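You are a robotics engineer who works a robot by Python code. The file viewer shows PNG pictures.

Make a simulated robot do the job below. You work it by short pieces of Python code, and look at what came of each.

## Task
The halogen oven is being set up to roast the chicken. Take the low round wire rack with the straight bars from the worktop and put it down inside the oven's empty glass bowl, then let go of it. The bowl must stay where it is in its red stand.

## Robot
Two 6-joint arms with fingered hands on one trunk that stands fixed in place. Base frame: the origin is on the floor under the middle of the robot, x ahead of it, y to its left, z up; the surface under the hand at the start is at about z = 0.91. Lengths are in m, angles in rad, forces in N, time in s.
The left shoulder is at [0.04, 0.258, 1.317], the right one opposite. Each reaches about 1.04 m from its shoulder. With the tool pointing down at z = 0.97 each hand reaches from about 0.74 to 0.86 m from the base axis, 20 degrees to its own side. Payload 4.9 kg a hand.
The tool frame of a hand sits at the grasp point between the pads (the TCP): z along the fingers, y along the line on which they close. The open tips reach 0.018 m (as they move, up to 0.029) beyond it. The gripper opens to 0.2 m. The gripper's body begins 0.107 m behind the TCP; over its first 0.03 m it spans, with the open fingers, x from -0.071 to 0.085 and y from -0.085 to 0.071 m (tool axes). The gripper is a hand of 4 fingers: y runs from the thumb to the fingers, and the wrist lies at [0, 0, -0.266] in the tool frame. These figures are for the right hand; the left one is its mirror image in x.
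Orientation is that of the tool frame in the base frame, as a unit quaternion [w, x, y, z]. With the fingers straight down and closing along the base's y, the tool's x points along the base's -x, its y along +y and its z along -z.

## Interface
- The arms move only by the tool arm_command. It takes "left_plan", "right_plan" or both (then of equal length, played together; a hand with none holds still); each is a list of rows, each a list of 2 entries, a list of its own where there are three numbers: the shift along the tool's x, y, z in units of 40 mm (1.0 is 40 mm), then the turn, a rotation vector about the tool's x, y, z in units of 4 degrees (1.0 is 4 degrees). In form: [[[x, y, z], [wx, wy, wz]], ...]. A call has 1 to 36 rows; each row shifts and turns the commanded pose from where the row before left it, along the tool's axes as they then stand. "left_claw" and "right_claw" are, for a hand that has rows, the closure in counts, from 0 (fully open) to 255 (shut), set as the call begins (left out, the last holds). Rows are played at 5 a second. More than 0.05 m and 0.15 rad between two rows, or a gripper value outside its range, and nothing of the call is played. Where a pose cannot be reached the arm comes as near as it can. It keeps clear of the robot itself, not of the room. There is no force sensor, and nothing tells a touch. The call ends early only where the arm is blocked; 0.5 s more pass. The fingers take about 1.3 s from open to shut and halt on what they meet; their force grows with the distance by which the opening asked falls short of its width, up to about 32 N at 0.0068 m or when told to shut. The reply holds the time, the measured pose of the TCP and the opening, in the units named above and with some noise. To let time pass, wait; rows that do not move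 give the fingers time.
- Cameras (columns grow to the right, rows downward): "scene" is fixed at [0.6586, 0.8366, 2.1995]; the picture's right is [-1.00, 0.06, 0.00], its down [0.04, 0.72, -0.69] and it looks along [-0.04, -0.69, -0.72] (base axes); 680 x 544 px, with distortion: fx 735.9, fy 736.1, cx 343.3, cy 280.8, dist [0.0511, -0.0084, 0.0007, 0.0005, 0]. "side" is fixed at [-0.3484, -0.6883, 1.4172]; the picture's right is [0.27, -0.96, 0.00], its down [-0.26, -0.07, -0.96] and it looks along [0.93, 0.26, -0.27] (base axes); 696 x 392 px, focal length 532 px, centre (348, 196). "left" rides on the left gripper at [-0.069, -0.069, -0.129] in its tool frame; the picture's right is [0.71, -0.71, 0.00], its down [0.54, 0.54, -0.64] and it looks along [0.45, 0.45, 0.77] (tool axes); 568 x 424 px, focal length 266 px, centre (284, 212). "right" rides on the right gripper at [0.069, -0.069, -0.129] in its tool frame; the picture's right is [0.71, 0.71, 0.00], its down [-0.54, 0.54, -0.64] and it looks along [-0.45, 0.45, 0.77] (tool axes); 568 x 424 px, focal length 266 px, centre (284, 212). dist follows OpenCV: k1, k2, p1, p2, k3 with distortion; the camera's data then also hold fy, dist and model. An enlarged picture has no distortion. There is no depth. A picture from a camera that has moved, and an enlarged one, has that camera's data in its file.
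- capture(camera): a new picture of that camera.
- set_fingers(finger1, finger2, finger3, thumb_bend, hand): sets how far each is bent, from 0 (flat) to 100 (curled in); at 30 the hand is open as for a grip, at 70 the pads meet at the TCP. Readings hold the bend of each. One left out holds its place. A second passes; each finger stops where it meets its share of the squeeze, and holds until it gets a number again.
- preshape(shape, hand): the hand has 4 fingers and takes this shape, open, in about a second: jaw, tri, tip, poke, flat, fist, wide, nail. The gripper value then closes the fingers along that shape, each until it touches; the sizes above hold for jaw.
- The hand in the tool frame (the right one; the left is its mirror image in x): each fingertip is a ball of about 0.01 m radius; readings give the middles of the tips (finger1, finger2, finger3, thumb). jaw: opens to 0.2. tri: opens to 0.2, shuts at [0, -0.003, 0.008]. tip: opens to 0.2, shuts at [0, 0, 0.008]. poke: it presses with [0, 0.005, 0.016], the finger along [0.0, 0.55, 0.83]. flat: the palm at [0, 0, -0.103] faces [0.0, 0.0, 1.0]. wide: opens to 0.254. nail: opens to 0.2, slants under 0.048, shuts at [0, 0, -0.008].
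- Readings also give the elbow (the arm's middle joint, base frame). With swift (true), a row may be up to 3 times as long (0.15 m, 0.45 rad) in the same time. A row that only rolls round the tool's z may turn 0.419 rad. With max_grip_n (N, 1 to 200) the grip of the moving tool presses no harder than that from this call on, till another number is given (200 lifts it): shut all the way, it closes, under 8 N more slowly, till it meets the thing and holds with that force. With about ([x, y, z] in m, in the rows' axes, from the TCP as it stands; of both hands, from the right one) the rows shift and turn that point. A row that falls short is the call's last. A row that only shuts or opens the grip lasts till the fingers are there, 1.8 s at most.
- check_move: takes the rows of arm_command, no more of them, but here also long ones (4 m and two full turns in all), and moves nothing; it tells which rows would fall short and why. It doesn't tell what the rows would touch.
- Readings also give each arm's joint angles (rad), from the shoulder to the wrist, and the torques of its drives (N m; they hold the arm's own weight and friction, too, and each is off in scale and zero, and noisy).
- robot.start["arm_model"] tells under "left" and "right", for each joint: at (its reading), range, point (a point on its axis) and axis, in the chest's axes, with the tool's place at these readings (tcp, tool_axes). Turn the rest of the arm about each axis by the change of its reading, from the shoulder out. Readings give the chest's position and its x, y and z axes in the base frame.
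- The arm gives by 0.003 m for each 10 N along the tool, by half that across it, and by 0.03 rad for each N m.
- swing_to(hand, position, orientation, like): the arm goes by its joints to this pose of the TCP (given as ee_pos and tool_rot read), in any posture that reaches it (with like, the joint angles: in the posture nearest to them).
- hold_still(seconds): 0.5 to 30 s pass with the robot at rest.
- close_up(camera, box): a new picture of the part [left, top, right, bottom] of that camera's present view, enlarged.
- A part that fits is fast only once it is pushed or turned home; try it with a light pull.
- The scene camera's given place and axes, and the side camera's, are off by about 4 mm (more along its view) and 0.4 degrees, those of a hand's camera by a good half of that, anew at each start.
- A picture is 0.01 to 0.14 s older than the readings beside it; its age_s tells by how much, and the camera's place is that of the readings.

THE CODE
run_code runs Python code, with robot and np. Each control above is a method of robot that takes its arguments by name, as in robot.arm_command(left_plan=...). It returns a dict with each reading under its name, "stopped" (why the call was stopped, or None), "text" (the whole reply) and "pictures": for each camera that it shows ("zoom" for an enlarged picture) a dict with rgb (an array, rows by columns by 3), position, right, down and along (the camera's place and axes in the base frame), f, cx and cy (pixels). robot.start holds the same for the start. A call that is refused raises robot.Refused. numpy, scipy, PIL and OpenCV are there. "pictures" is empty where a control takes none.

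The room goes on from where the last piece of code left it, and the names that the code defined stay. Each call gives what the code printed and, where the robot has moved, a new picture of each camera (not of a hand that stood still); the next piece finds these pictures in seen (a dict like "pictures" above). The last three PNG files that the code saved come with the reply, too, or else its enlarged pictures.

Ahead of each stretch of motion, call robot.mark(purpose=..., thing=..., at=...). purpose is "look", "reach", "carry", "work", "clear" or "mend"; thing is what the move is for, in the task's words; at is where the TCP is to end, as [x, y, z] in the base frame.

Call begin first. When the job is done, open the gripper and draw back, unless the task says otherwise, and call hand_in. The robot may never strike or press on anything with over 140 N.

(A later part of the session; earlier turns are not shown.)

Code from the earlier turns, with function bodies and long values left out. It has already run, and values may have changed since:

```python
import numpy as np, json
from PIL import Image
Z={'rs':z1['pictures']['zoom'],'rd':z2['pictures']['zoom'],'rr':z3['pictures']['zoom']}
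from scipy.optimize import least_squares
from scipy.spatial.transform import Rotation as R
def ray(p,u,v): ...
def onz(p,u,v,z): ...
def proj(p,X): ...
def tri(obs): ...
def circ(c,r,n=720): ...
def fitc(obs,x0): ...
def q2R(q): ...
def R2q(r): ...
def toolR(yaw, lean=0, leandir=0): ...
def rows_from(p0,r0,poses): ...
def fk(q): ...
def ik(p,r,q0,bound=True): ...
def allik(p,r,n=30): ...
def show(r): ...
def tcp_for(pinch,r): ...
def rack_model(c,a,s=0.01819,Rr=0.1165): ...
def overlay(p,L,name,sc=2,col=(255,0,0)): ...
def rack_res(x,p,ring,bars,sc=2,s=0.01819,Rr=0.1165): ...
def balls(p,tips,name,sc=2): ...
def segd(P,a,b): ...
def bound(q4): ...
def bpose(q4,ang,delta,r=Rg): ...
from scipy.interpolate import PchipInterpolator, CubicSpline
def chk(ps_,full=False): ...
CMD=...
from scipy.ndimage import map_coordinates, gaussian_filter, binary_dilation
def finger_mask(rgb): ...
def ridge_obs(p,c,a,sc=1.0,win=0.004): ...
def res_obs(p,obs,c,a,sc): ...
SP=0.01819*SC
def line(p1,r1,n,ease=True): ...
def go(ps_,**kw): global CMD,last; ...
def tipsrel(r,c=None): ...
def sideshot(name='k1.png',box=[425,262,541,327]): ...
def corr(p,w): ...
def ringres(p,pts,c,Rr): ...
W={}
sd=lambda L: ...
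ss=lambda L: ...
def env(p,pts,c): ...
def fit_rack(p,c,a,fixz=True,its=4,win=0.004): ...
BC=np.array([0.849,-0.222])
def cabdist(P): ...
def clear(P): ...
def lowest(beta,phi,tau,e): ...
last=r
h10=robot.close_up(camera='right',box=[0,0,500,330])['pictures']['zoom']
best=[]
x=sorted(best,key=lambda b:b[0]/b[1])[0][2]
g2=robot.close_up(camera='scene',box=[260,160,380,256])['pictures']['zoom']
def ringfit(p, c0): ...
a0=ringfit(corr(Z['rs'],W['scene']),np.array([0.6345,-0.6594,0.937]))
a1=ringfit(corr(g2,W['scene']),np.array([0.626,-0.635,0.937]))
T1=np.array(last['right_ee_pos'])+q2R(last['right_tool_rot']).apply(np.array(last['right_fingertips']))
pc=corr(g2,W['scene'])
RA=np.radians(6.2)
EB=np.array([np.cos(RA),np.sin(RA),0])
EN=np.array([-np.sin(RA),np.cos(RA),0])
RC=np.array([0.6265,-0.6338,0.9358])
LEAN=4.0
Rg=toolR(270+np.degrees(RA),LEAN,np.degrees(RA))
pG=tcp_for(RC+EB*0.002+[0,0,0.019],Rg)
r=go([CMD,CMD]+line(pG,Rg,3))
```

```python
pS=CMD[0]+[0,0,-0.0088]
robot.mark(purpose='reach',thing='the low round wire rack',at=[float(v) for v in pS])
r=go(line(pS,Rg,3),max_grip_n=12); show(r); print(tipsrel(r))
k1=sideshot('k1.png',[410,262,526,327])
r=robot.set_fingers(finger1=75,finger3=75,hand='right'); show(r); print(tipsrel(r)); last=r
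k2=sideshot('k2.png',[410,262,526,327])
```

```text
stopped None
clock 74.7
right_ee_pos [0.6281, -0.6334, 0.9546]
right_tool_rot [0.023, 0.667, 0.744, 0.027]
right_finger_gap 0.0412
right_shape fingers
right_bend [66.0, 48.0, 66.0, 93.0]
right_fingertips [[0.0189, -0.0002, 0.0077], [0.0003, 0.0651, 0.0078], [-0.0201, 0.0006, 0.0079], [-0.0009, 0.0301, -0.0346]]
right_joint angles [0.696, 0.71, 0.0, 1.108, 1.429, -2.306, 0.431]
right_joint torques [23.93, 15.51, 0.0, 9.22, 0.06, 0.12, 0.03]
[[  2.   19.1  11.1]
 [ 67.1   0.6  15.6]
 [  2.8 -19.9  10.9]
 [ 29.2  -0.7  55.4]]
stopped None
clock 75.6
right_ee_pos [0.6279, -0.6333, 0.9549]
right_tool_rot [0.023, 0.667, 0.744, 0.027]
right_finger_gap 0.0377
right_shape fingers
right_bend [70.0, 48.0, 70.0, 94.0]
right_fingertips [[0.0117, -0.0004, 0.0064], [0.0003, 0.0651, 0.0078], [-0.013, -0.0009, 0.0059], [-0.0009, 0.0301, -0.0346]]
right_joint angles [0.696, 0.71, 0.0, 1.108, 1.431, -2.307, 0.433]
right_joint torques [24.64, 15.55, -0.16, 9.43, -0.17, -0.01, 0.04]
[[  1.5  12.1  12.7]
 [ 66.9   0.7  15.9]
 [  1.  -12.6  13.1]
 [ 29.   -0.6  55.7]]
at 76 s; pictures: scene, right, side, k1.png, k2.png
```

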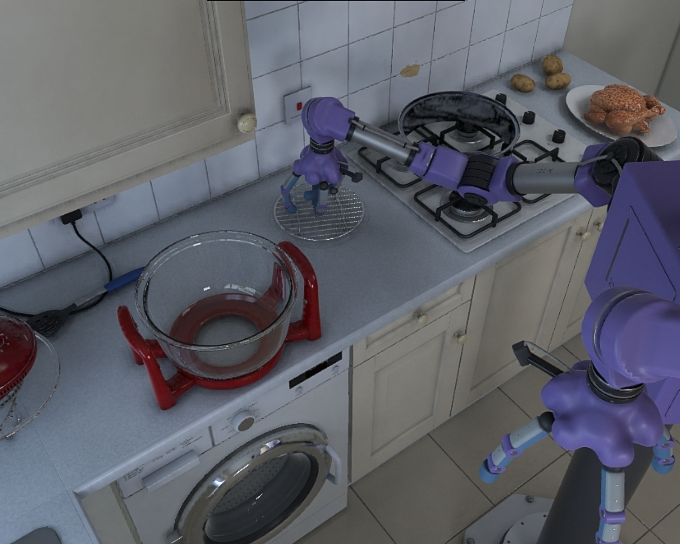

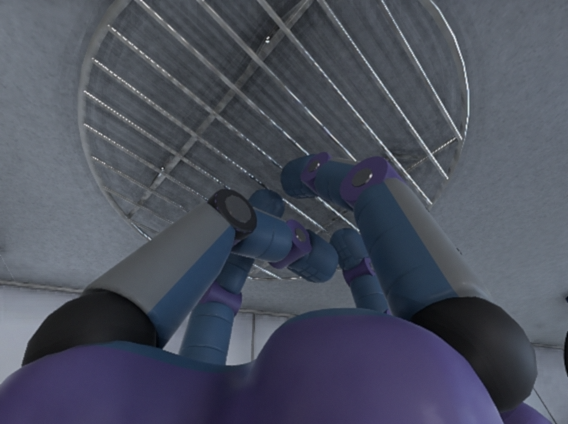

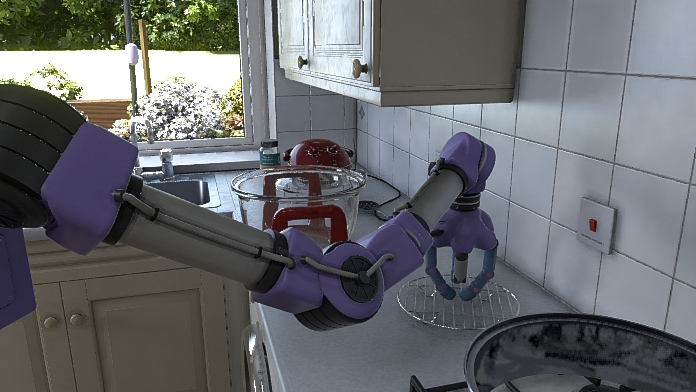

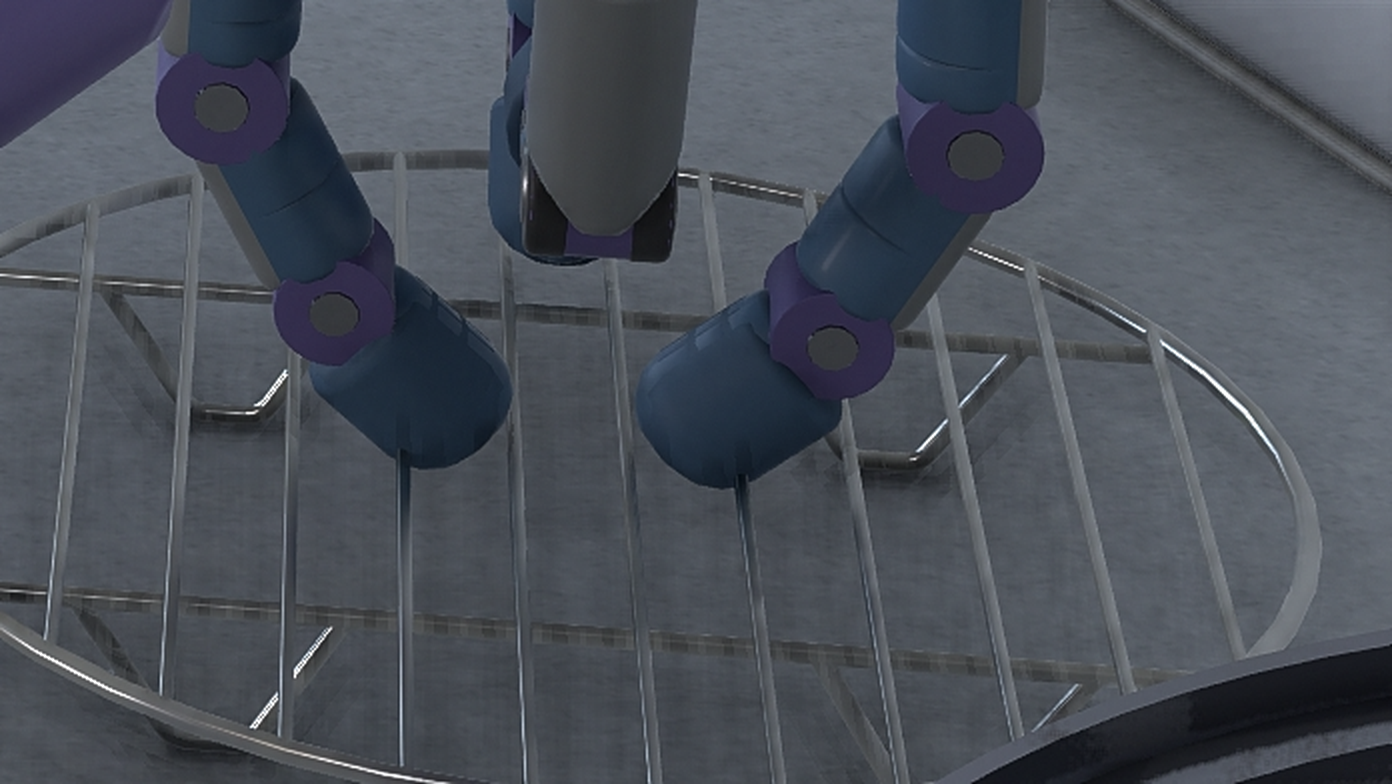

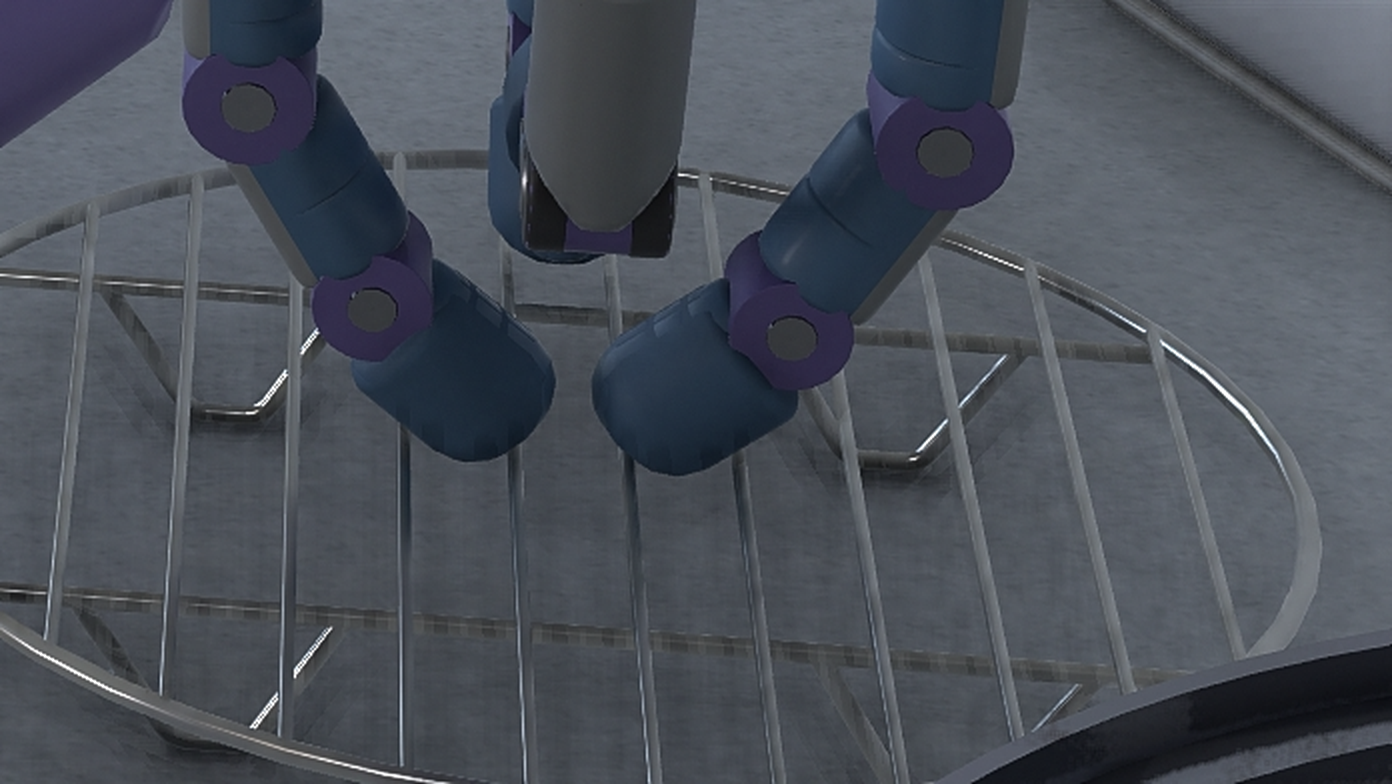

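```python
r=go(line(CMD[0]+[0,0,-0.003],Rg,2),max_grip_n=200); show(r); print(tipsrel(r))
k1=sideshot('k1.png',[410,262,526,327])
r=robot.set_fingers(finger1=80,finger3=80,hand='right'); show(r); print(tipsrel(r)); last=r
k2=sideshot('k2.png',[410,262,526,327])
```

```text
stopped None
clock 76.5
right_ee_pos [0.6282, -0.6333, 0.9549]
right_tool_rot [0.025, 0.667, 0.744, 0.026]
right_finger_gap 0.038
right_shape fingers
right_bend [70.0, 48.0, 70.0, 93.0]
right_fingertips [[0.0132, 0.0002, 0.0064], [0.0003, 0.0651, 0.0078], [-0.013, -0.0009, 0.0059], [0.0006, 0.0305, -0.0358]]
right_joint angles [0.696, 0.709, 0.0, 1.11, 1.424, -2.304, 0.431]
right_joint torques [21.16, 12.63, -0.03, 7.64, 0.17, 0.32, 0.01]
[[  2.4  13.5  12.7]
 [ 67.2   0.7  16. ]
 [  1.3 -12.7  13.2]
 [ 29.6   1.   57. ]]
stopped None
clock 77.3
right_ee_pos [0.6284, -0.6333, 0.955]
right_tool_rot [0.024, 0.667, 0.744, 0.026]
right_finger_gap 0.038
right_shape fingers
right_bend [70.0, 48.0, 70.0, 94.0]
right_fingertips [[0.012, 0.0001, 0.0059], [0.0003, 0.0651, 0.0078], [-0.0119, -0.0003, 0.0059], [0.0005, 0.0297, -0.0352]]
right_joint angles [0.698, 0.709, 0.0, 1.107, 1.426, -2.306, 0.431]
right_joint torques [20.76, 12.76, 0.01, 6.92, -0.12, 0.13, -0.05]
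[[  2.5  12.3  13.3]
 [ 67.4   0.6  16. ]
 [  2.1 -11.6  13.3]
 [ 29.1   0.9  56.4]]
at 77 s; pictures: scene, side, k1.png, k2.png
```

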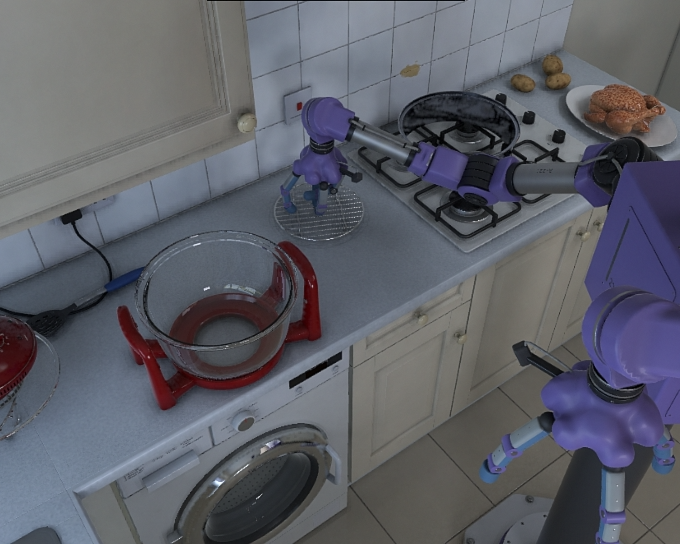

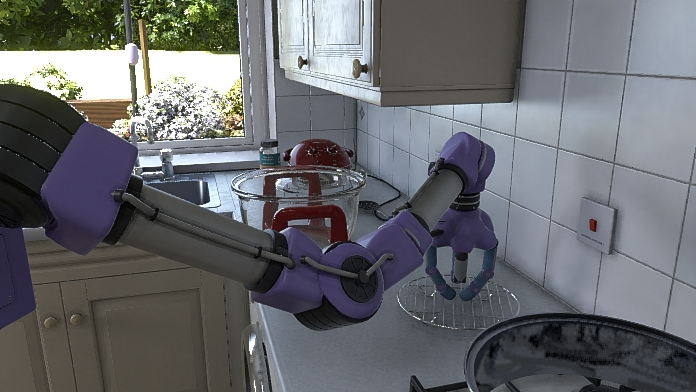

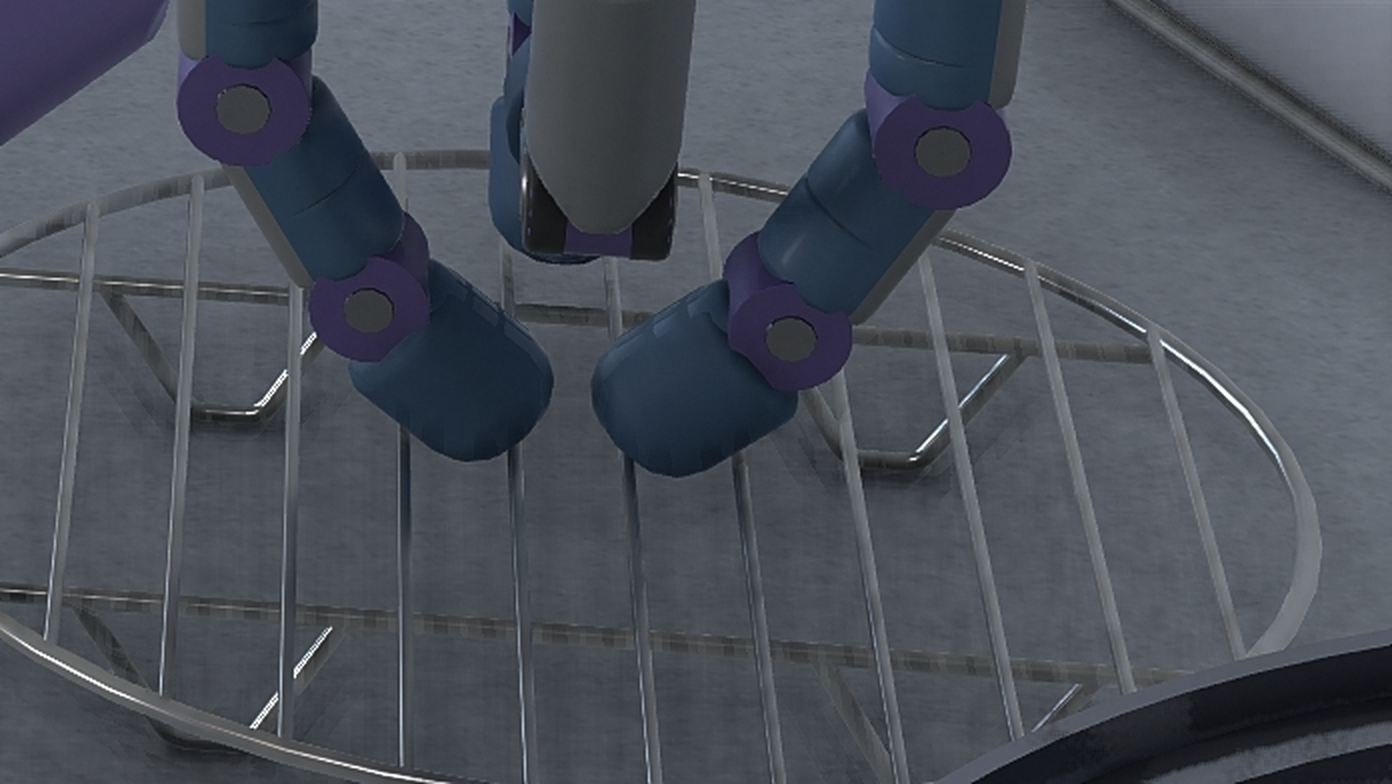

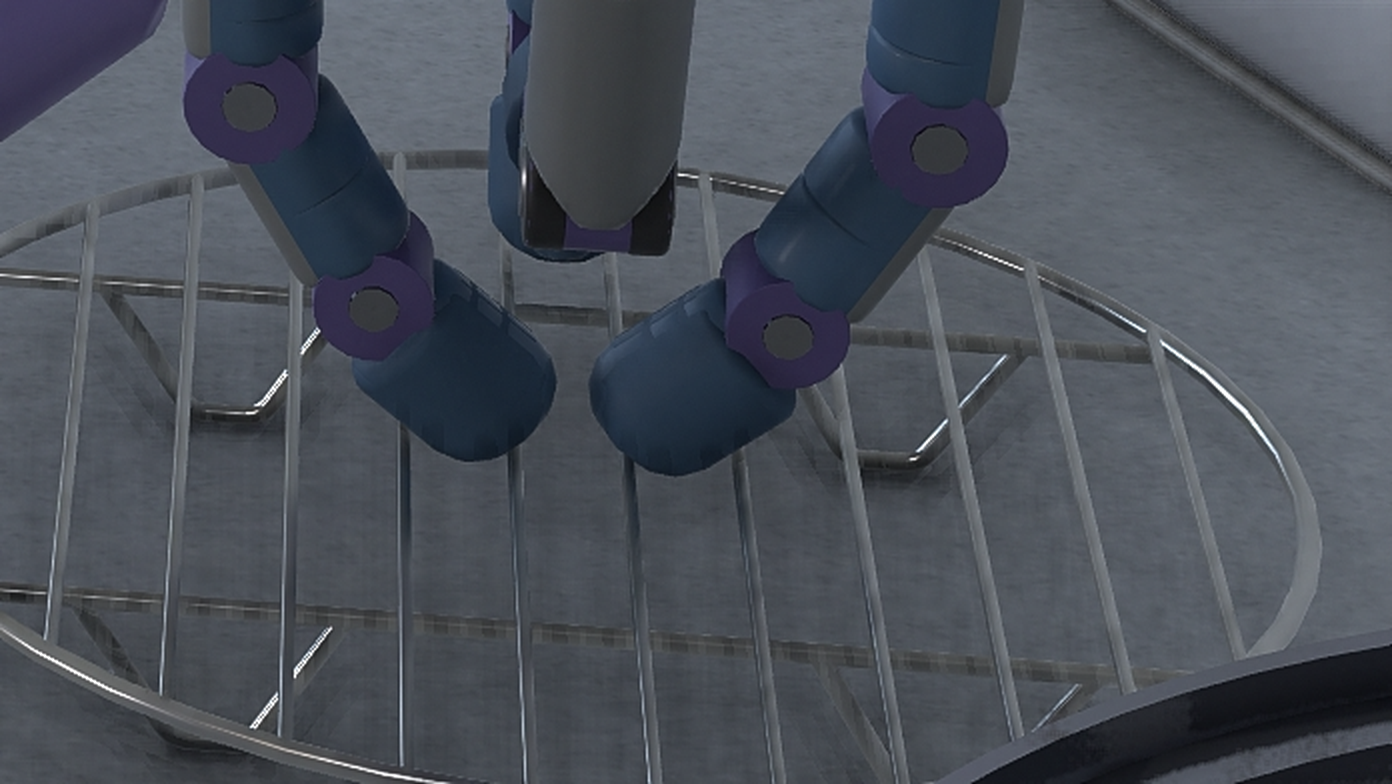

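```python
pL=CMD[0]+[0,0,0.016]
robot.mark(purpose='carry',thing='the low round wire rack',at=[float(v) for v in pL])
r=go(line(pL,Rg,6,False)); show(r); print(tipsrel(r))
k1=sideshot('k1.png',[410,262,526,327])
```

```text
stopped None
clock 79.0
right_ee_pos [0.6299, -0.6336, 0.9658]
right_tool_rot [0.024, 0.667, 0.744, 0.027]
right_finger_gap 0.038
right_shape fingers
right_bend [70.0, 48.0, 70.0, 94.0]
right_fingertips [[0.012, 0.0001, 0.0059], [0.0003, 0.0651, 0.0078], [-0.0119, -0.0003, 0.0059], [0.001, 0.0304, -0.0359]]
right_joint angles [0.712, 0.714, 0.0, 1.117, 1.457, -2.347, 0.463]
right_joint torques [26.24, 14.63, 0.54, 10.13, -0.11, 0.13, -0.08]
[[  3.9  11.8  24.1]
 [ 68.9   0.2  26.9]
 [  3.5 -12.1  24.1]
 [ 31.1   0.8  68. ]]
at 79 s; pictures: scene, right, side, k1.png
```

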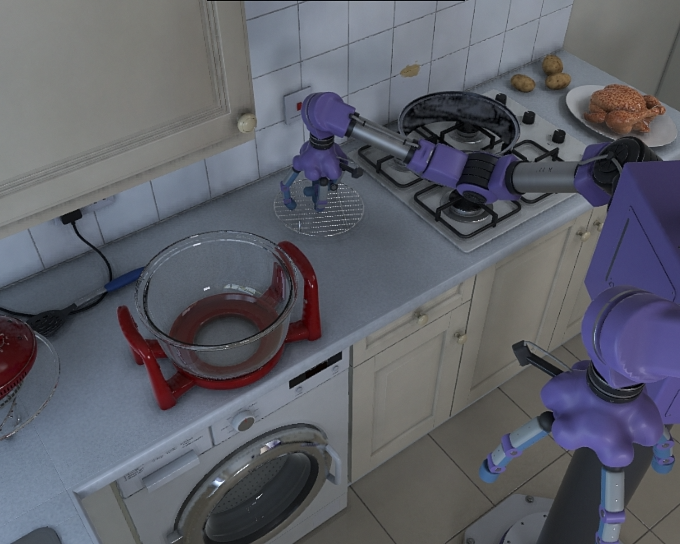

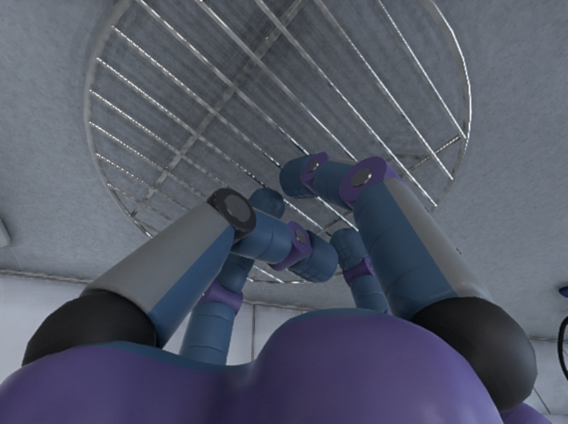

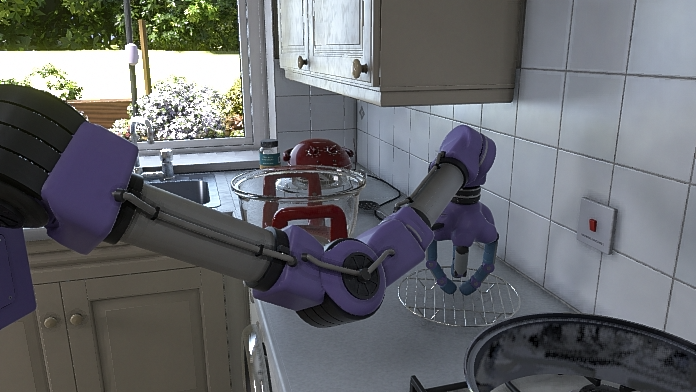

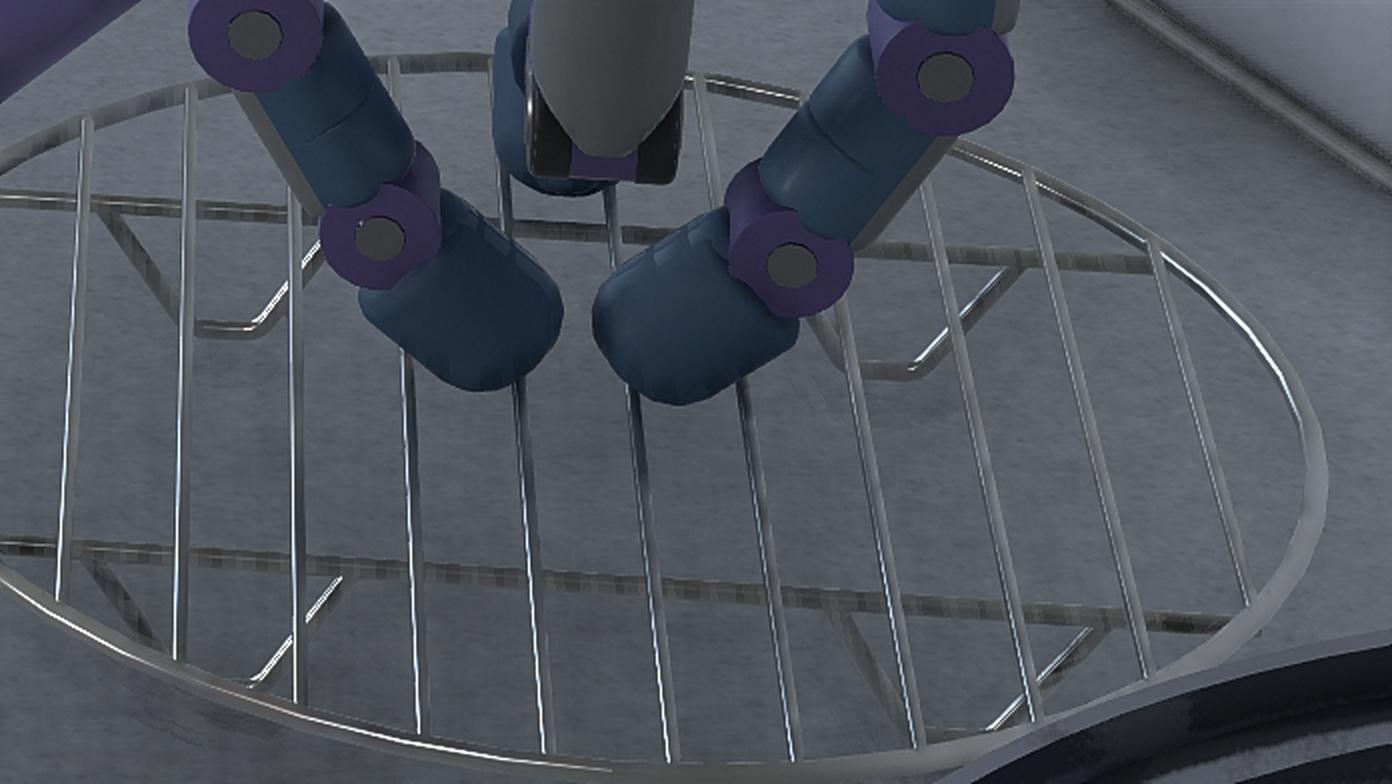

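```python
RR=0.116; SP=0.0181
def rack_pts(n=12):
    P=[circ([0,0,-0.0012],RR,60)]
    for k in np.arange(12)-5.5:
        h=np.sqrt(RR**2-(k*SP)**2); P.append(np.c_[np.linspace(-h,h,n),np.full(n,k*SP),np.zeros(n)])
    P.append(np.array([[sx*0.058,sy*y,-0.027] for sx in(-1,1) for sy in(-1,1) for y in (0.05,0.063)]))
    return np.vstack(P)
RP=rack_pts()
def fit6(p,c,Rk,its=4,win=0.004):
    # express the camera in the rack's frame, and use the flat-rack ridge search there
    for it in range(its):
        q=dict(p); q['position']=Rk.inv().apply(p['position']-c)
        for k in('right','down','along'): q[k]=Rk.inv().apply(p[k])
        ob=ridge_obs(q,np.zeros(3),0.0,0.995,win)
        def f(x):
            Rx=R.from_rotvec(x[3:]); q2=dict(q); q2['position']=Rx.inv().apply(q['position']-x[:3])
            for k in('right','down','along'): q2[k]=Rx.inv().apply(q[k])
            return res_obs(q2,ob,np.zeros(3),0.0,0.995)
        s=least_squares(f,np.zeros(6),loss='soft_l1',f_scale=0.0005)
        c=c+Rk.apply(s.x[:3]); Rk=Rk*R.from_rotvec(s.x[3:])
    return c,Rk,len(ob),np.median(np.abs(s.fun))
def inhand(r,guess=None):
    p=robot.close_up(camera='right',box=[60,0,500,330])['pictures']['zoom']
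    Pt=np.array(r['right_ee_pos']); Rt=q2R(r['right_tool_rot'])
    c,Rk,n,m=fit6(p,Pt+Rt.apply(guess[0]),Rt*guess[1])
    print('rack centre',c.round(4),'yaw/pitch/roll',Rk.as_euler('ZYX',degrees=True).round(1),'in tool',Rt.inv().apply(c-Pt).round(4),n,round(m,5))
    return (Rt.inv().apply(c-Pt),Rt.inv()*Rk),p,c,Rk
Rt=q2R(last['right_tool_rot']); Pt=np.array(last['right_ee_pos'])
g0=(Rt.inv().apply(np.array([0.6305,-0.6358,0.9472])-Pt),Rt.inv()*R.from_euler('ZYX',[6.2,-2.5,0],degrees=True))
IH,p,c,Rk=inhand(last,g0)
overlay(p,[c+Rk.apply(RP)],'o1.png')

H0=np.array([0.651,-0.248,1.065]); H1=np.array([0.714,-0.366,1.065])
def obst(P):
    q=np.hypot(*(P[:,:2]-BC).T)
    d_rim=np.hypot(q-0.158,P[:,2]-1.09)-0.012
    d_wall=np.where(P[:,2]<1.09,np.abs(q-0.149)-0.004,1)
    Pz=P.copy(); Pz[:,2]=np.maximum(P[:,2],1.065)
    d_h=segd(Pz,H0,H1)-0.02
    return np.minimum(np.minimum(d_rim,d_wall),d_h).min()
WP=np.array([[0.6299,-0.6336,CMD[0][2],4.0],[0.640,-0.612,1.04,9],[0.672,-0.545,1.135,18],[0.715,-0.455,1.188,26],[0.765,-0.365,1.195,27],[0.812,-0.285,1.192,22],[0.843,-0.232,1.18,15],[0.849,-0.222,1.155,12]])
WP[0,:3]=CMD[0]
def carry(WP,n=34):
    d=np.r_[0,np.cumsum(np.linalg.norm(np.diff(WP[:,:3],axis=0),axis=1))]
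    u=np.arange(1,n+1)/n; s=0.25*u+0.75*(3*u*u-2*u**3)
    X=CubicSpline(d,WP)(s*d[-1]); hd=6.2-3.2*s
    return [(x[:3],toolR(270+h,x[3],h)) for x,h in zip(X,hd)],X
CP,X=carry(WP)
q=np.array(last['right_joint angles']); prev=CMD
for (p_,r_),x in zip(CP,X):
    q,e=ik(p_,r_,q); w=fk(q)[2]
    c=p_+r_.apply([0,-0.003,0.019]); Rk=r_*IH[1]; Rl=R.from_euler('z',6,degrees=True)
    palm=min(cabdist(p_+r_.apply([0,0,z]))-rad for z,rad in [(-0.13,0.075),(-0.2,0.04),(-0.266,0.06)])
    print(x.round(3),q.round(2)[[0,1,3,4,5,6]],round(e,3),'rack',round(obst(c+Rk.apply(RP)),3),round(obst(c+Rl.apply(RP)),3),'cab',round(palm,3),'step',round(np.linalg.norm(p_-prev[0]),3)); prev=(p_,r_)
print(chk(CP))
```

```text
rack centre [ 0.6297 -0.6363  0.9486] yaw/pitch/roll [ 7.1 -3.9  0.5] in tool [-0.0027 -0.0018  0.0171] 86 0.00026
[ 0.629 -0.633  0.972  4.34 ] [ 0.72  0.72  1.12  1.46 -2.35  0.47] 0.0 rack 0.145 0.145 cab 0.173 step 0.006
[ 0.629 -0.631  0.98   4.819] [ 0.72  0.72  1.14  1.48 -2.37  0.49] 0.0 rack 0.143 0.143 cab 0.172 step 0.008
[ 0.631 -0.629  0.989  5.433] [ 0.72  0.72  1.15  1.5  -2.38  0.51] 0.0 rack 0.141 0.14 cab 0.17 step 0.01
[ 0.632 -0.626  1.001  6.179] [ 0.73  0.73  1.17  1.53 -2.4   0.54] 0.0 rack 0.137 0.137 cab 0.168 step 0.012
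[ 0.635 -0.622  1.013  7.055] [ 0.73  0.73  1.2   1.56 -2.43  0.57] 0.0 rack 0.133 0.133 cab 0.166 step 0.013
[ 0.637 -0.617  1.027  8.058] [ 0.74  0.74  1.22  1.59 -2.45  0.61] 0.0 rack 0.127 0.127 cab 0.165 step 0.015
[ 0.641 -0.611  1.042  9.186] [ 0.75  0.74  1.25  1.62 -2.48  0.64] 0.0 rack 0.12 0.12 cab 0.163 step 0.017
[ 0.644 -0.603  1.058 10.439] [ 0.76  0.74  1.28  1.65 -2.5   0.69] 0.0 rack 0.111 0.111 cab 0.154 step 0.018
[ 0.649 -0.594  1.075 11.812] [ 0.78  0.73  1.3   1.67 -2.53  0.73] 0.0 rack 0.101 0.101 cab 0.141 step 0.019
[ 0.654 -0.583  1.091 13.304] [ 0.79  0.73  1.33  1.7  -2.55  0.77] 0.0 rack 0.09 0.089 cab 0.128 step 0.02
[ 0.66  -0.571  1.107 14.912] [ 0.81  0.71  1.36  1.72 -2.57  0.82] 0.0 rack 0.081 0.078 cab 0.114 step 0.021
[ 0.667 -0.557  1.123 16.631] [ 0.83  0.7   1.39  1.73 -2.59  0.86] 0.0 rack 0.074 0.069 cab 0.1 step 0.022
[ 0.674 -0.541  1.139 18.458] [ 0.84  0.68  1.42  1.73 -2.61  0.9 ] 0.0 rack 0.069 0.062 cab 0.085 step 0.023
[ 0.682 -0.524  1.153 20.355] [ 0.86  0.65  1.45  1.72 -2.61  0.93] 0.0 rack 0.068 0.061 cab 0.071 step 0.024
[ 0.69  -0.505  1.165 22.222] [ 0.88  0.61  1.47  1.7  -2.62  0.95] 0.0 rack 0.07 0.062 cab 0.056 step 0.024
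[ 0.7   -0.486  1.176 23.944] [ 0.89  0.57  1.49  1.67 -2.62  0.97] 0.0 rack 0.072 0.059 cab 0.042 step 0.024
[ 0.71  -0.466  1.185 25.401] [ 0.91  0.53  1.51  1.63 -2.62  0.99] 0.0 rack 0.06 0.048 cab 0.029 step 0.024
[ 0.72  -0.445  1.191 26.478] [ 0.93  0.47  1.51  1.58 -2.62  0.99] 0.0 rack 0.049 0.044 cab 0.018 step 0.024
[ 0.732 -0.424  1.194 27.135] [ 0.94  0.42  1.5   1.51 -2.61  0.99] 0.0 rack 0.043 0.047 cab 0.011 step 0.024
[ 0.743 -0.403  1.195 27.403] [ 0.96  0.36  1.48  1.44 -2.6   0.98] 0.0 rack 0.036 0.053 cab 0.008 step 0.024
[ 0.755 -0.382  1.195 27.324] [ 0.98  0.3   1.45  1.37 -2.59  0.97] 0.0 rack 0.026 0.054 cab 0.003 step 0.023
[ 0.766 -0.363  1.195 26.947] [ 1.01  0.25  1.42  1.3  -2.57  0.95] 0.0 rack 0.025 0.048 cab -0.002 step 0.023
[ 0.777 -0.344  1.194 26.301] [ 1.03  0.2   1.37  1.23 -2.55  0.93] 0.0 rack 0.031 0.047 cab -0.002 step 0.022
[ 0.788 -0.327  1.193 25.376] [ 1.06  0.15  1.32  1.17 -2.53  0.92] 0.0 rack 0.028 0.046 cab 0.003 step 0.021
[ 0.798 -0.309  1.193 24.166] [ 1.1   0.11  1.25  1.11 -2.51  0.91] 0.0 rack 0.024 0.047 cab 0.011 step 0.02
[ 0.808 -0.292  1.192 22.687] [ 1.14  0.07  1.17  1.05 -2.48  0.89] 0.0 rack 0.024 0.045 cab 0.022 step 0.02
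[ 0.818 -0.275  1.192 20.981] [ 1.19  0.04  1.08  1.   -2.45  0.88] 0.0 rack 0.03 0.046 cab 0.036 step 0.019
[ 0.827 -0.26   1.191 19.172] [ 1.24  0.01  0.98  0.95 -2.41  0.86] 0.0 rack 0.035 0.051 cab 0.051 step 0.018
[ 0.834 -0.247  1.188 17.418] [ 1.29 -0.01  0.87  0.9  -2.37  0.84] 0.0 rack 0.04 0.058 cab 0.065 step 0.015
[ 0.84  -0.237  1.184 15.829] [ 1.34 -0.03  0.77  0.85 -2.32  0.82] 0.0 rack 0.044 0.062 cab 0.075 step 0.013
[ 0.844 -0.229  1.177 14.473] [ 1.38 -0.03  0.68  0.82 -2.27  0.8 ] 0.0 rack 0.044 0.063 cab 0.078 step 0.011
[ 0.847 -0.225  1.169 13.381] [ 1.4  -0.04  0.61  0.79 -2.22  0.78] 0.0 rack 0.043 0.059 cab 0.079 step 0.009
[ 0.848 -0.223  1.162 12.56 ] [ 1.42 -0.04  0.55  0.77 -2.19  0.76] 0.0 rack 0.041 0.054 cab 0.079 step 0.008
[ 0.849 -0.222  1.155 12.   ] [ 1.43 -0.04  0.52  0.75 -2.17  0.75] 0.0 rack 0.038 0.049 cab 0.08 step 0.007
every row is in reach
at 79 s; pictures: scene, side, o1.png
```

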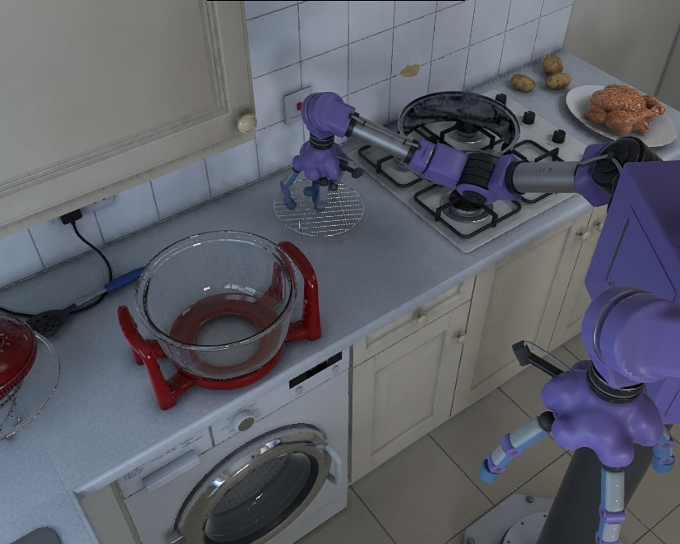

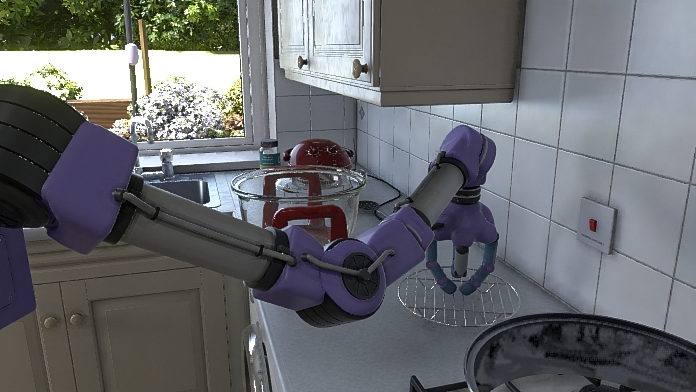

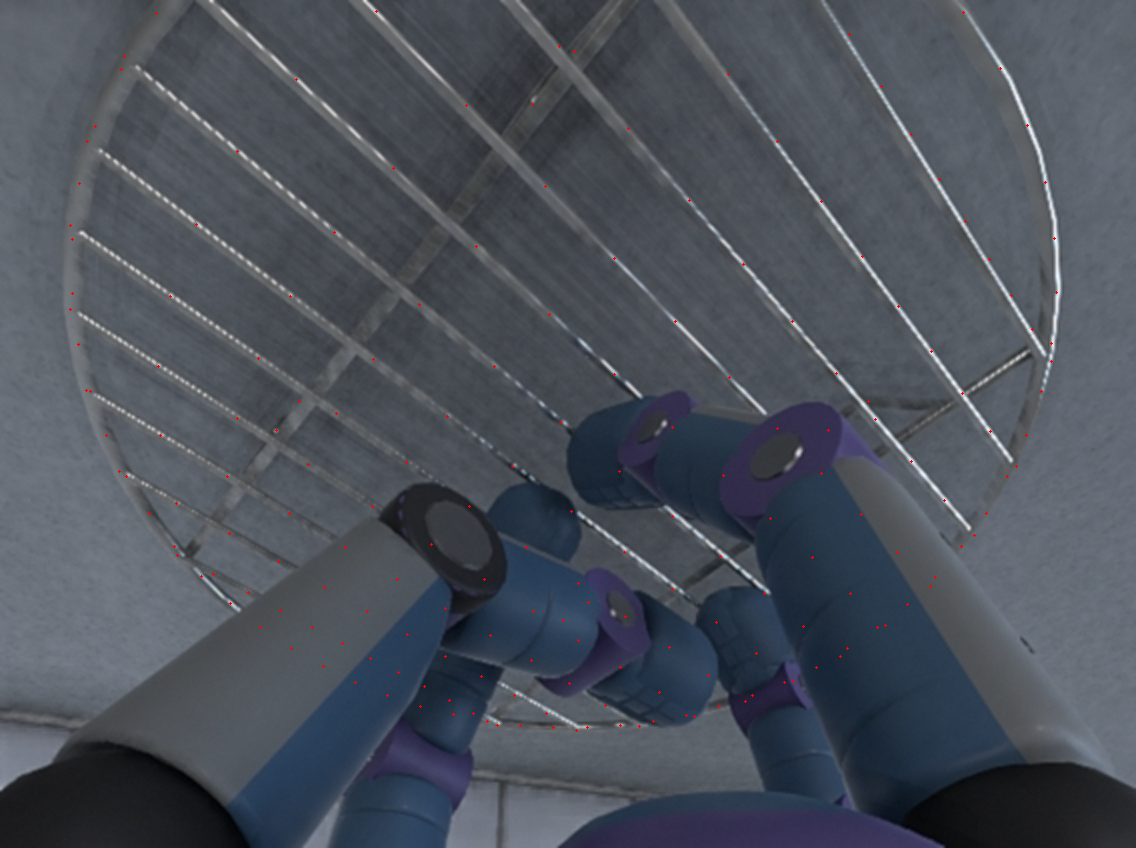

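```python
HS=[((0.05,0,-0.122),0.024),((-0.05,0,-0.122),0.024),((0,0.05,-0.122),0.024),((0,-0.05,-0.122),0.024),((0,0,-0.14),0.055),((0,0,-0.19),0.038),((0,0,-0.23),0.05),((0,0,-0.266),0.063),
    ((0,0.072,-0.08),0.015),((0,0.088,-0.05),0.016),((0,0.08,-0.012),0.015),((0.06,0,-0.04),0.016),((-0.06,0,-0.04),0.016),((0.075,-0.075,-0.137),0.02)]
HSP=np.array([h[0] for h in HS]); HSR=np.array([h[1] for h in HS])
def evalpath(WP,verbose=False,n=35):
    CP,X=carry(WP,n); q=np.array(last['right_joint angles']); out=[]; prev=CMD
    for (p_,r_),x in zip(CP,X):
        q,e=ik(p_,r_,q); c=p_+r_.apply([0,-0.003,0.019]); Rk=r_*IH[1]; Rl=R.from_euler('z',6,degrees=True)
        cab=min(cabdist(P)-rad for P,rad in zip(p_+r_.apply(HSP),HSR))
        rk=min(obst(c+Rk.apply(RP)),obst(c+Rl.apply(RP)))
        out.append((cab,rk,q[5],e,np.linalg.norm(p_-prev[0]),(r_*prev[1].inv()).magnitude(),fk(q)[2][3][2])); prev=(p_,r_)
        if verbose: print(x.round(3),np.round(out[-1],3))
    return CP,np.array(out)
WP=np.array([[0,0,0,4.0],[0.636,-0.608,1.04,9],[0.655,-0.535,1.13,19],[0.690,-0.440,1.186,29],[0.742,-0.345,1.198,31],[0.800,-0.275,1.195,25],[0.841,-0.230,1.178,16],[0.849,-0.222,1.148,12]])
WP[0,:3]=CMD[0]
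CP,O=evalpath(WP,True)
print(O.min(0).round(3),O.max(0).round(3)); print(chk(CP))
```

```text
[ 0.628 -0.633  0.972  4.299] [ 0.17   0.145 -2.355  0.     0.006  0.005  1.126]
[ 0.629 -0.631  0.98   4.727] [ 0.169  0.143 -2.37   0.     0.008  0.007  1.128]
[ 0.63  -0.629  0.989  5.287] [ 0.167  0.14  -2.389  0.     0.01   0.01   1.129]
[ 0.631 -0.625  1.     5.987] [ 0.165  0.137 -2.411  0.     0.011  0.012  1.131]
[ 0.633 -0.621  1.012  6.832] [ 0.164  0.132 -2.434  0.     0.013  0.015  1.132]
[ 0.634 -0.615  1.025  7.829] [ 0.162  0.126 -2.458  0.     0.015  0.017  1.134]
[ 0.636 -0.608  1.04   8.983] [ 0.161  0.118 -2.482  0.     0.016  0.02   1.136]
[ 0.638 -0.6    1.055 10.298] [ 0.16   0.109 -2.506  0.     0.017  0.023  1.137]
[ 0.641 -0.589  1.07  11.775] [ 0.158  0.099 -2.526  0.     0.019  0.026  1.138]
[ 0.643 -0.578  1.086 13.413] [ 0.145  0.086 -2.544  0.     0.02   0.029  1.139]
[ 0.647 -0.564  1.102 15.21 ] [ 0.132  0.074 -2.557  0.     0.021  0.031  1.139]
[ 0.651 -0.549  1.117 17.158] [ 0.118  0.063 -2.565  0.     0.022  0.034  1.139]
[ 0.656 -0.533  1.132 19.249] [ 0.1    0.056 -2.569  0.     0.022  0.037  1.138]
[ 0.661 -0.516  1.146 21.45 ] [ 0.08   0.053 -2.568  0.     0.023  0.038  1.136]
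[ 0.667 -0.497  1.159 23.667] [ 0.061  0.057 -2.565  0.     0.023  0.039  1.134]
[ 0.675 -0.478  1.17  25.784] [ 0.042  0.055 -2.565  0.     0.024  0.037  1.131]
[ 0.683 -0.457  1.18  27.68 ] [ 0.024  0.048 -2.569  0.     0.024  0.033  1.127]
[ 0.692 -0.436  1.187 29.234] [ 0.017  0.043 -2.578  0.     0.024  0.027  1.123]
[ 0.701 -0.415  1.192 30.36 ] [ 0.023  0.046 -2.59   0.     0.024  0.02   1.12 ]
[ 0.712 -0.394  1.195 31.054] [ 0.032  0.042 -2.6    0.     0.024  0.012  1.118]
[ 0.724 -0.374  1.197 31.329] [ 0.039  0.033 -2.605  0.     0.023  0.005  1.118]
[ 0.736 -0.355  1.198 31.209] [ 0.036  0.026 -2.601  0.     0.023  0.003  1.12 ]
[ 0.748 -0.337  1.198 30.722] [ 0.038  0.026 -2.589  0.     0.022  0.009  1.126]
[ 0.761 -0.32   1.198 29.866] [ 0.042  0.032 -2.571  0.     0.021  0.015  1.134]
[ 0.774 -0.304  1.197 28.619] [ 0.042  0.027 -2.55   0.     0.02   0.022  1.145]
[ 0.787 -0.289  1.196 26.979] [ 0.047  0.025 -2.525  0.     0.02   0.029  1.159]
[ 0.8   -0.275  1.195 24.971] [ 0.054  0.025 -2.497  0.     0.02   0.035  1.176]
[ 0.813 -0.261  1.193 22.686] [ 0.063  0.029 -2.462  0.     0.019  0.04   1.196]
[ 0.824 -0.248  1.19  20.349] [ 0.072  0.034 -2.417  0.     0.017  0.041  1.218]
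[ 0.833 -0.238  1.186 18.159] [ 0.079  0.039 -2.366  0.     0.014  0.038  1.238]
[ 0.84  -0.231  1.179 16.244] [ 0.084  0.041 -2.311  0.     0.012  0.033  1.257]
[ 0.845 -0.226  1.171 14.67 ] [ 0.087  0.042 -2.259  0.     0.01   0.027  1.272]
[ 0.847 -0.223  1.163 13.454] [ 0.088  0.04  -2.215  0.     0.009  0.021  1.283]
[ 0.849 -0.222  1.155 12.576] [ 0.089  0.038 -2.182  0.     0.008  0.015  1.289]
[ 0.849 -0.222  1.148 12.   ] [ 0.089  0.036 -2.161  0.     0.007  0.01   1.292]
[ 0.017  0.025 -2.605  0.     0.006  0.003  1.118] [ 0.17   0.145 -2.161  0.     0.024  0.041  1.292]
every row is in reach
at 79 s; pictures: scene, side
```

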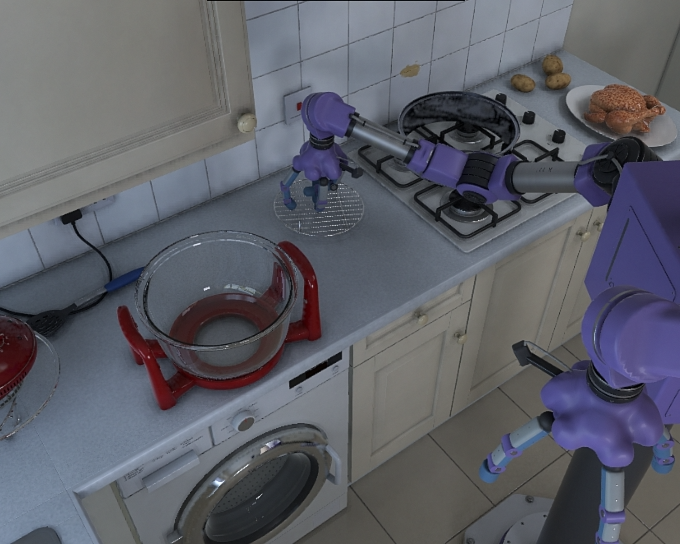

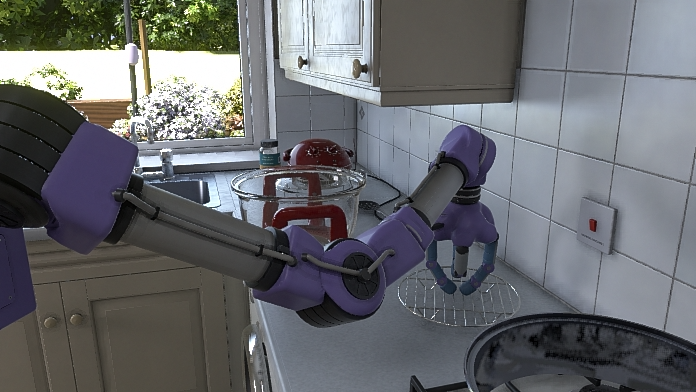

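```python
WP=np.array([[0,0,0,4.0],[0.634,-0.606,1.04,9],[0.644,-0.530,1.122,18],[0.670,-0.432,1.178,28],[0.732,-0.338,1.198,30.5],[0.796,-0.272,1.196,25],[0.841,-0.230,1.178,16],[0.849,-0.222,1.146,12]])
WP[0,:3]=CMD[0]
CP,O=evalpath(WP,False,36)
print(O.min(0).round(3),O.max(0).round(3)); t=chk(CP); print(t)
if O[:,0].min()>0.03 and O[:,1].min()>0.022 and O[:,2].min()>-2.78 and t.startswith('every'):
    robot.mark(purpose='carry',thing='the low round wire rack',at=[0.849,-0.222,0.976])
    r=go(CP); show(r)
    IH2,p,c,Rk=inhand(r,IH)
    g3=robot.close_up(camera='scene',box=[110,180,330,400])['pictures']['zoom']
    Image.fromarray(g3['rgb']).resize((1360,1090),Image.LANCZOS).save('k1.png')
```

```text
[ 0.037  0.026 -2.694  0.     0.005  0.003  1.11 ] [ 0.17   0.145 -2.16   0.     0.023  0.04   1.29 ]
every row is in reach
stopped None
clock 86.6
right_ee_pos [0.8494, -0.2228, 1.1451]
right_tool_rot [0.071, 0.683, 0.722, 0.078]
right_finger_gap 0.038
right_shape fingers
right_bend [70.0, 48.0, 70.0, 93.0]
right_fingertips [[0.012, -0.0008, 0.006], [0.0003, 0.0651, 0.0078], [-0.0119, -0.0003, 0.0059], [0.0, 0.0297, -0.0347]]
right_joint angles [1.4, -0.045, 0.0, 0.559, 0.756, -2.173, 0.749]
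right_joint torques [39.56, 0.12, 0.47, 12.28, -0.1, 0.42, -0.05]
rack centre [ 0.8524 -0.2249  1.1268] yaw/pitch/roll [  4.9 -12.5   0.4] in tool [-0.0023 -0.001   0.0185] 59 0.00024
at 87 s; pictures: scene, right, side, k1.png
```

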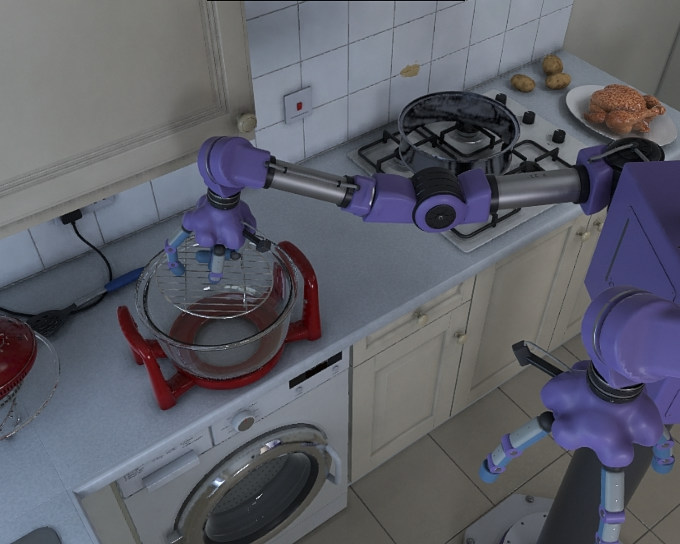

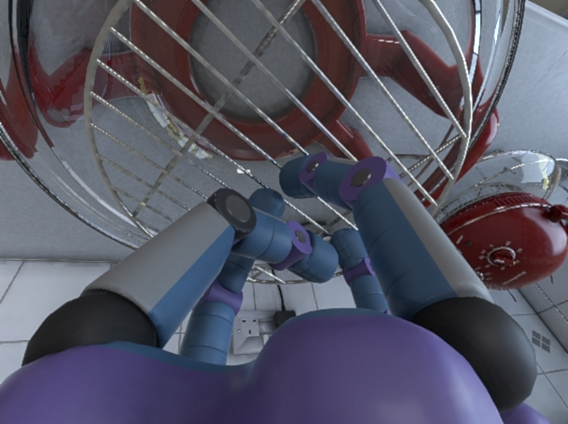

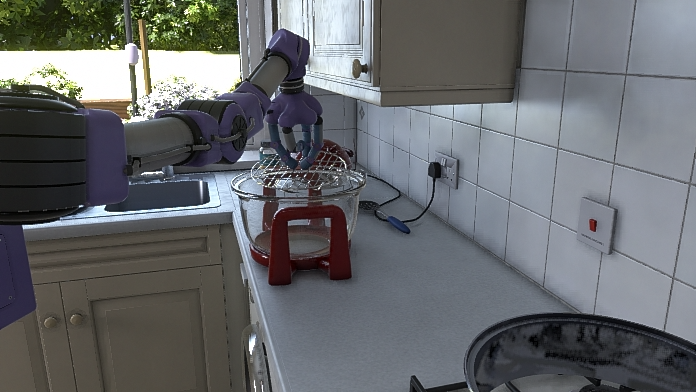

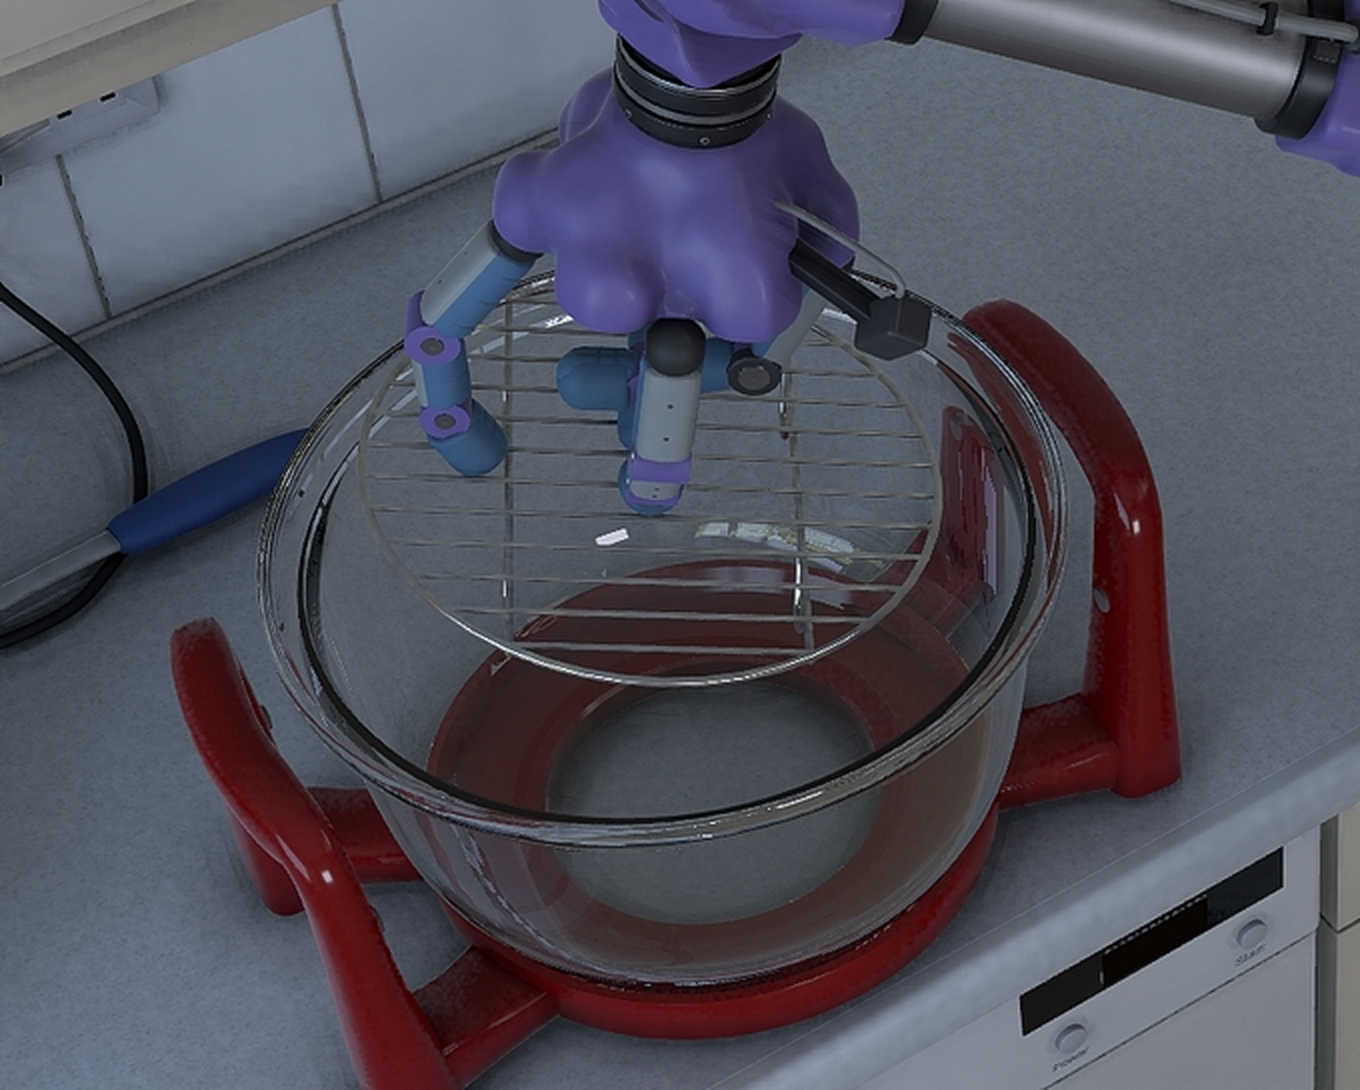

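```python
Pt=np.array(last['right_ee_pos']); Rt=q2R(last['right_tool_rot'])
cT=Pt+Rt.apply([0,-0.0025,0.019]); RkT=Rt*IH2[1]; print(cT)
g4=robot.close_up(camera='side',box=[215,130,385,226])['pictures']['zoom']
h11=robot.capture(camera='right')['pictures']['right']
ring3=cT+RkT.apply(circ([0,0,-0.0012],RR,120))
def bowlL(c): return [circ([c[0],c[1],1.098],0.167,120),circ([c[0],c[1],1.087],0.147,120),circ([c[0],c[1],0.922],0.0763,60)]
overlay(corr(g3,W['scene']),[ring3]+bowlL(BC),'o1.png')
overlay(corr(g4,W['side']),[ring3]+bowlL(BC),'o2.png')
overlay(h11,[ring3]+bowlL(BC),'o3.png')
```

```text
[ 0.85093612 -0.22263693  1.12599859]
at 87 s; pictures: o1.png, o2.png, o3.png
```

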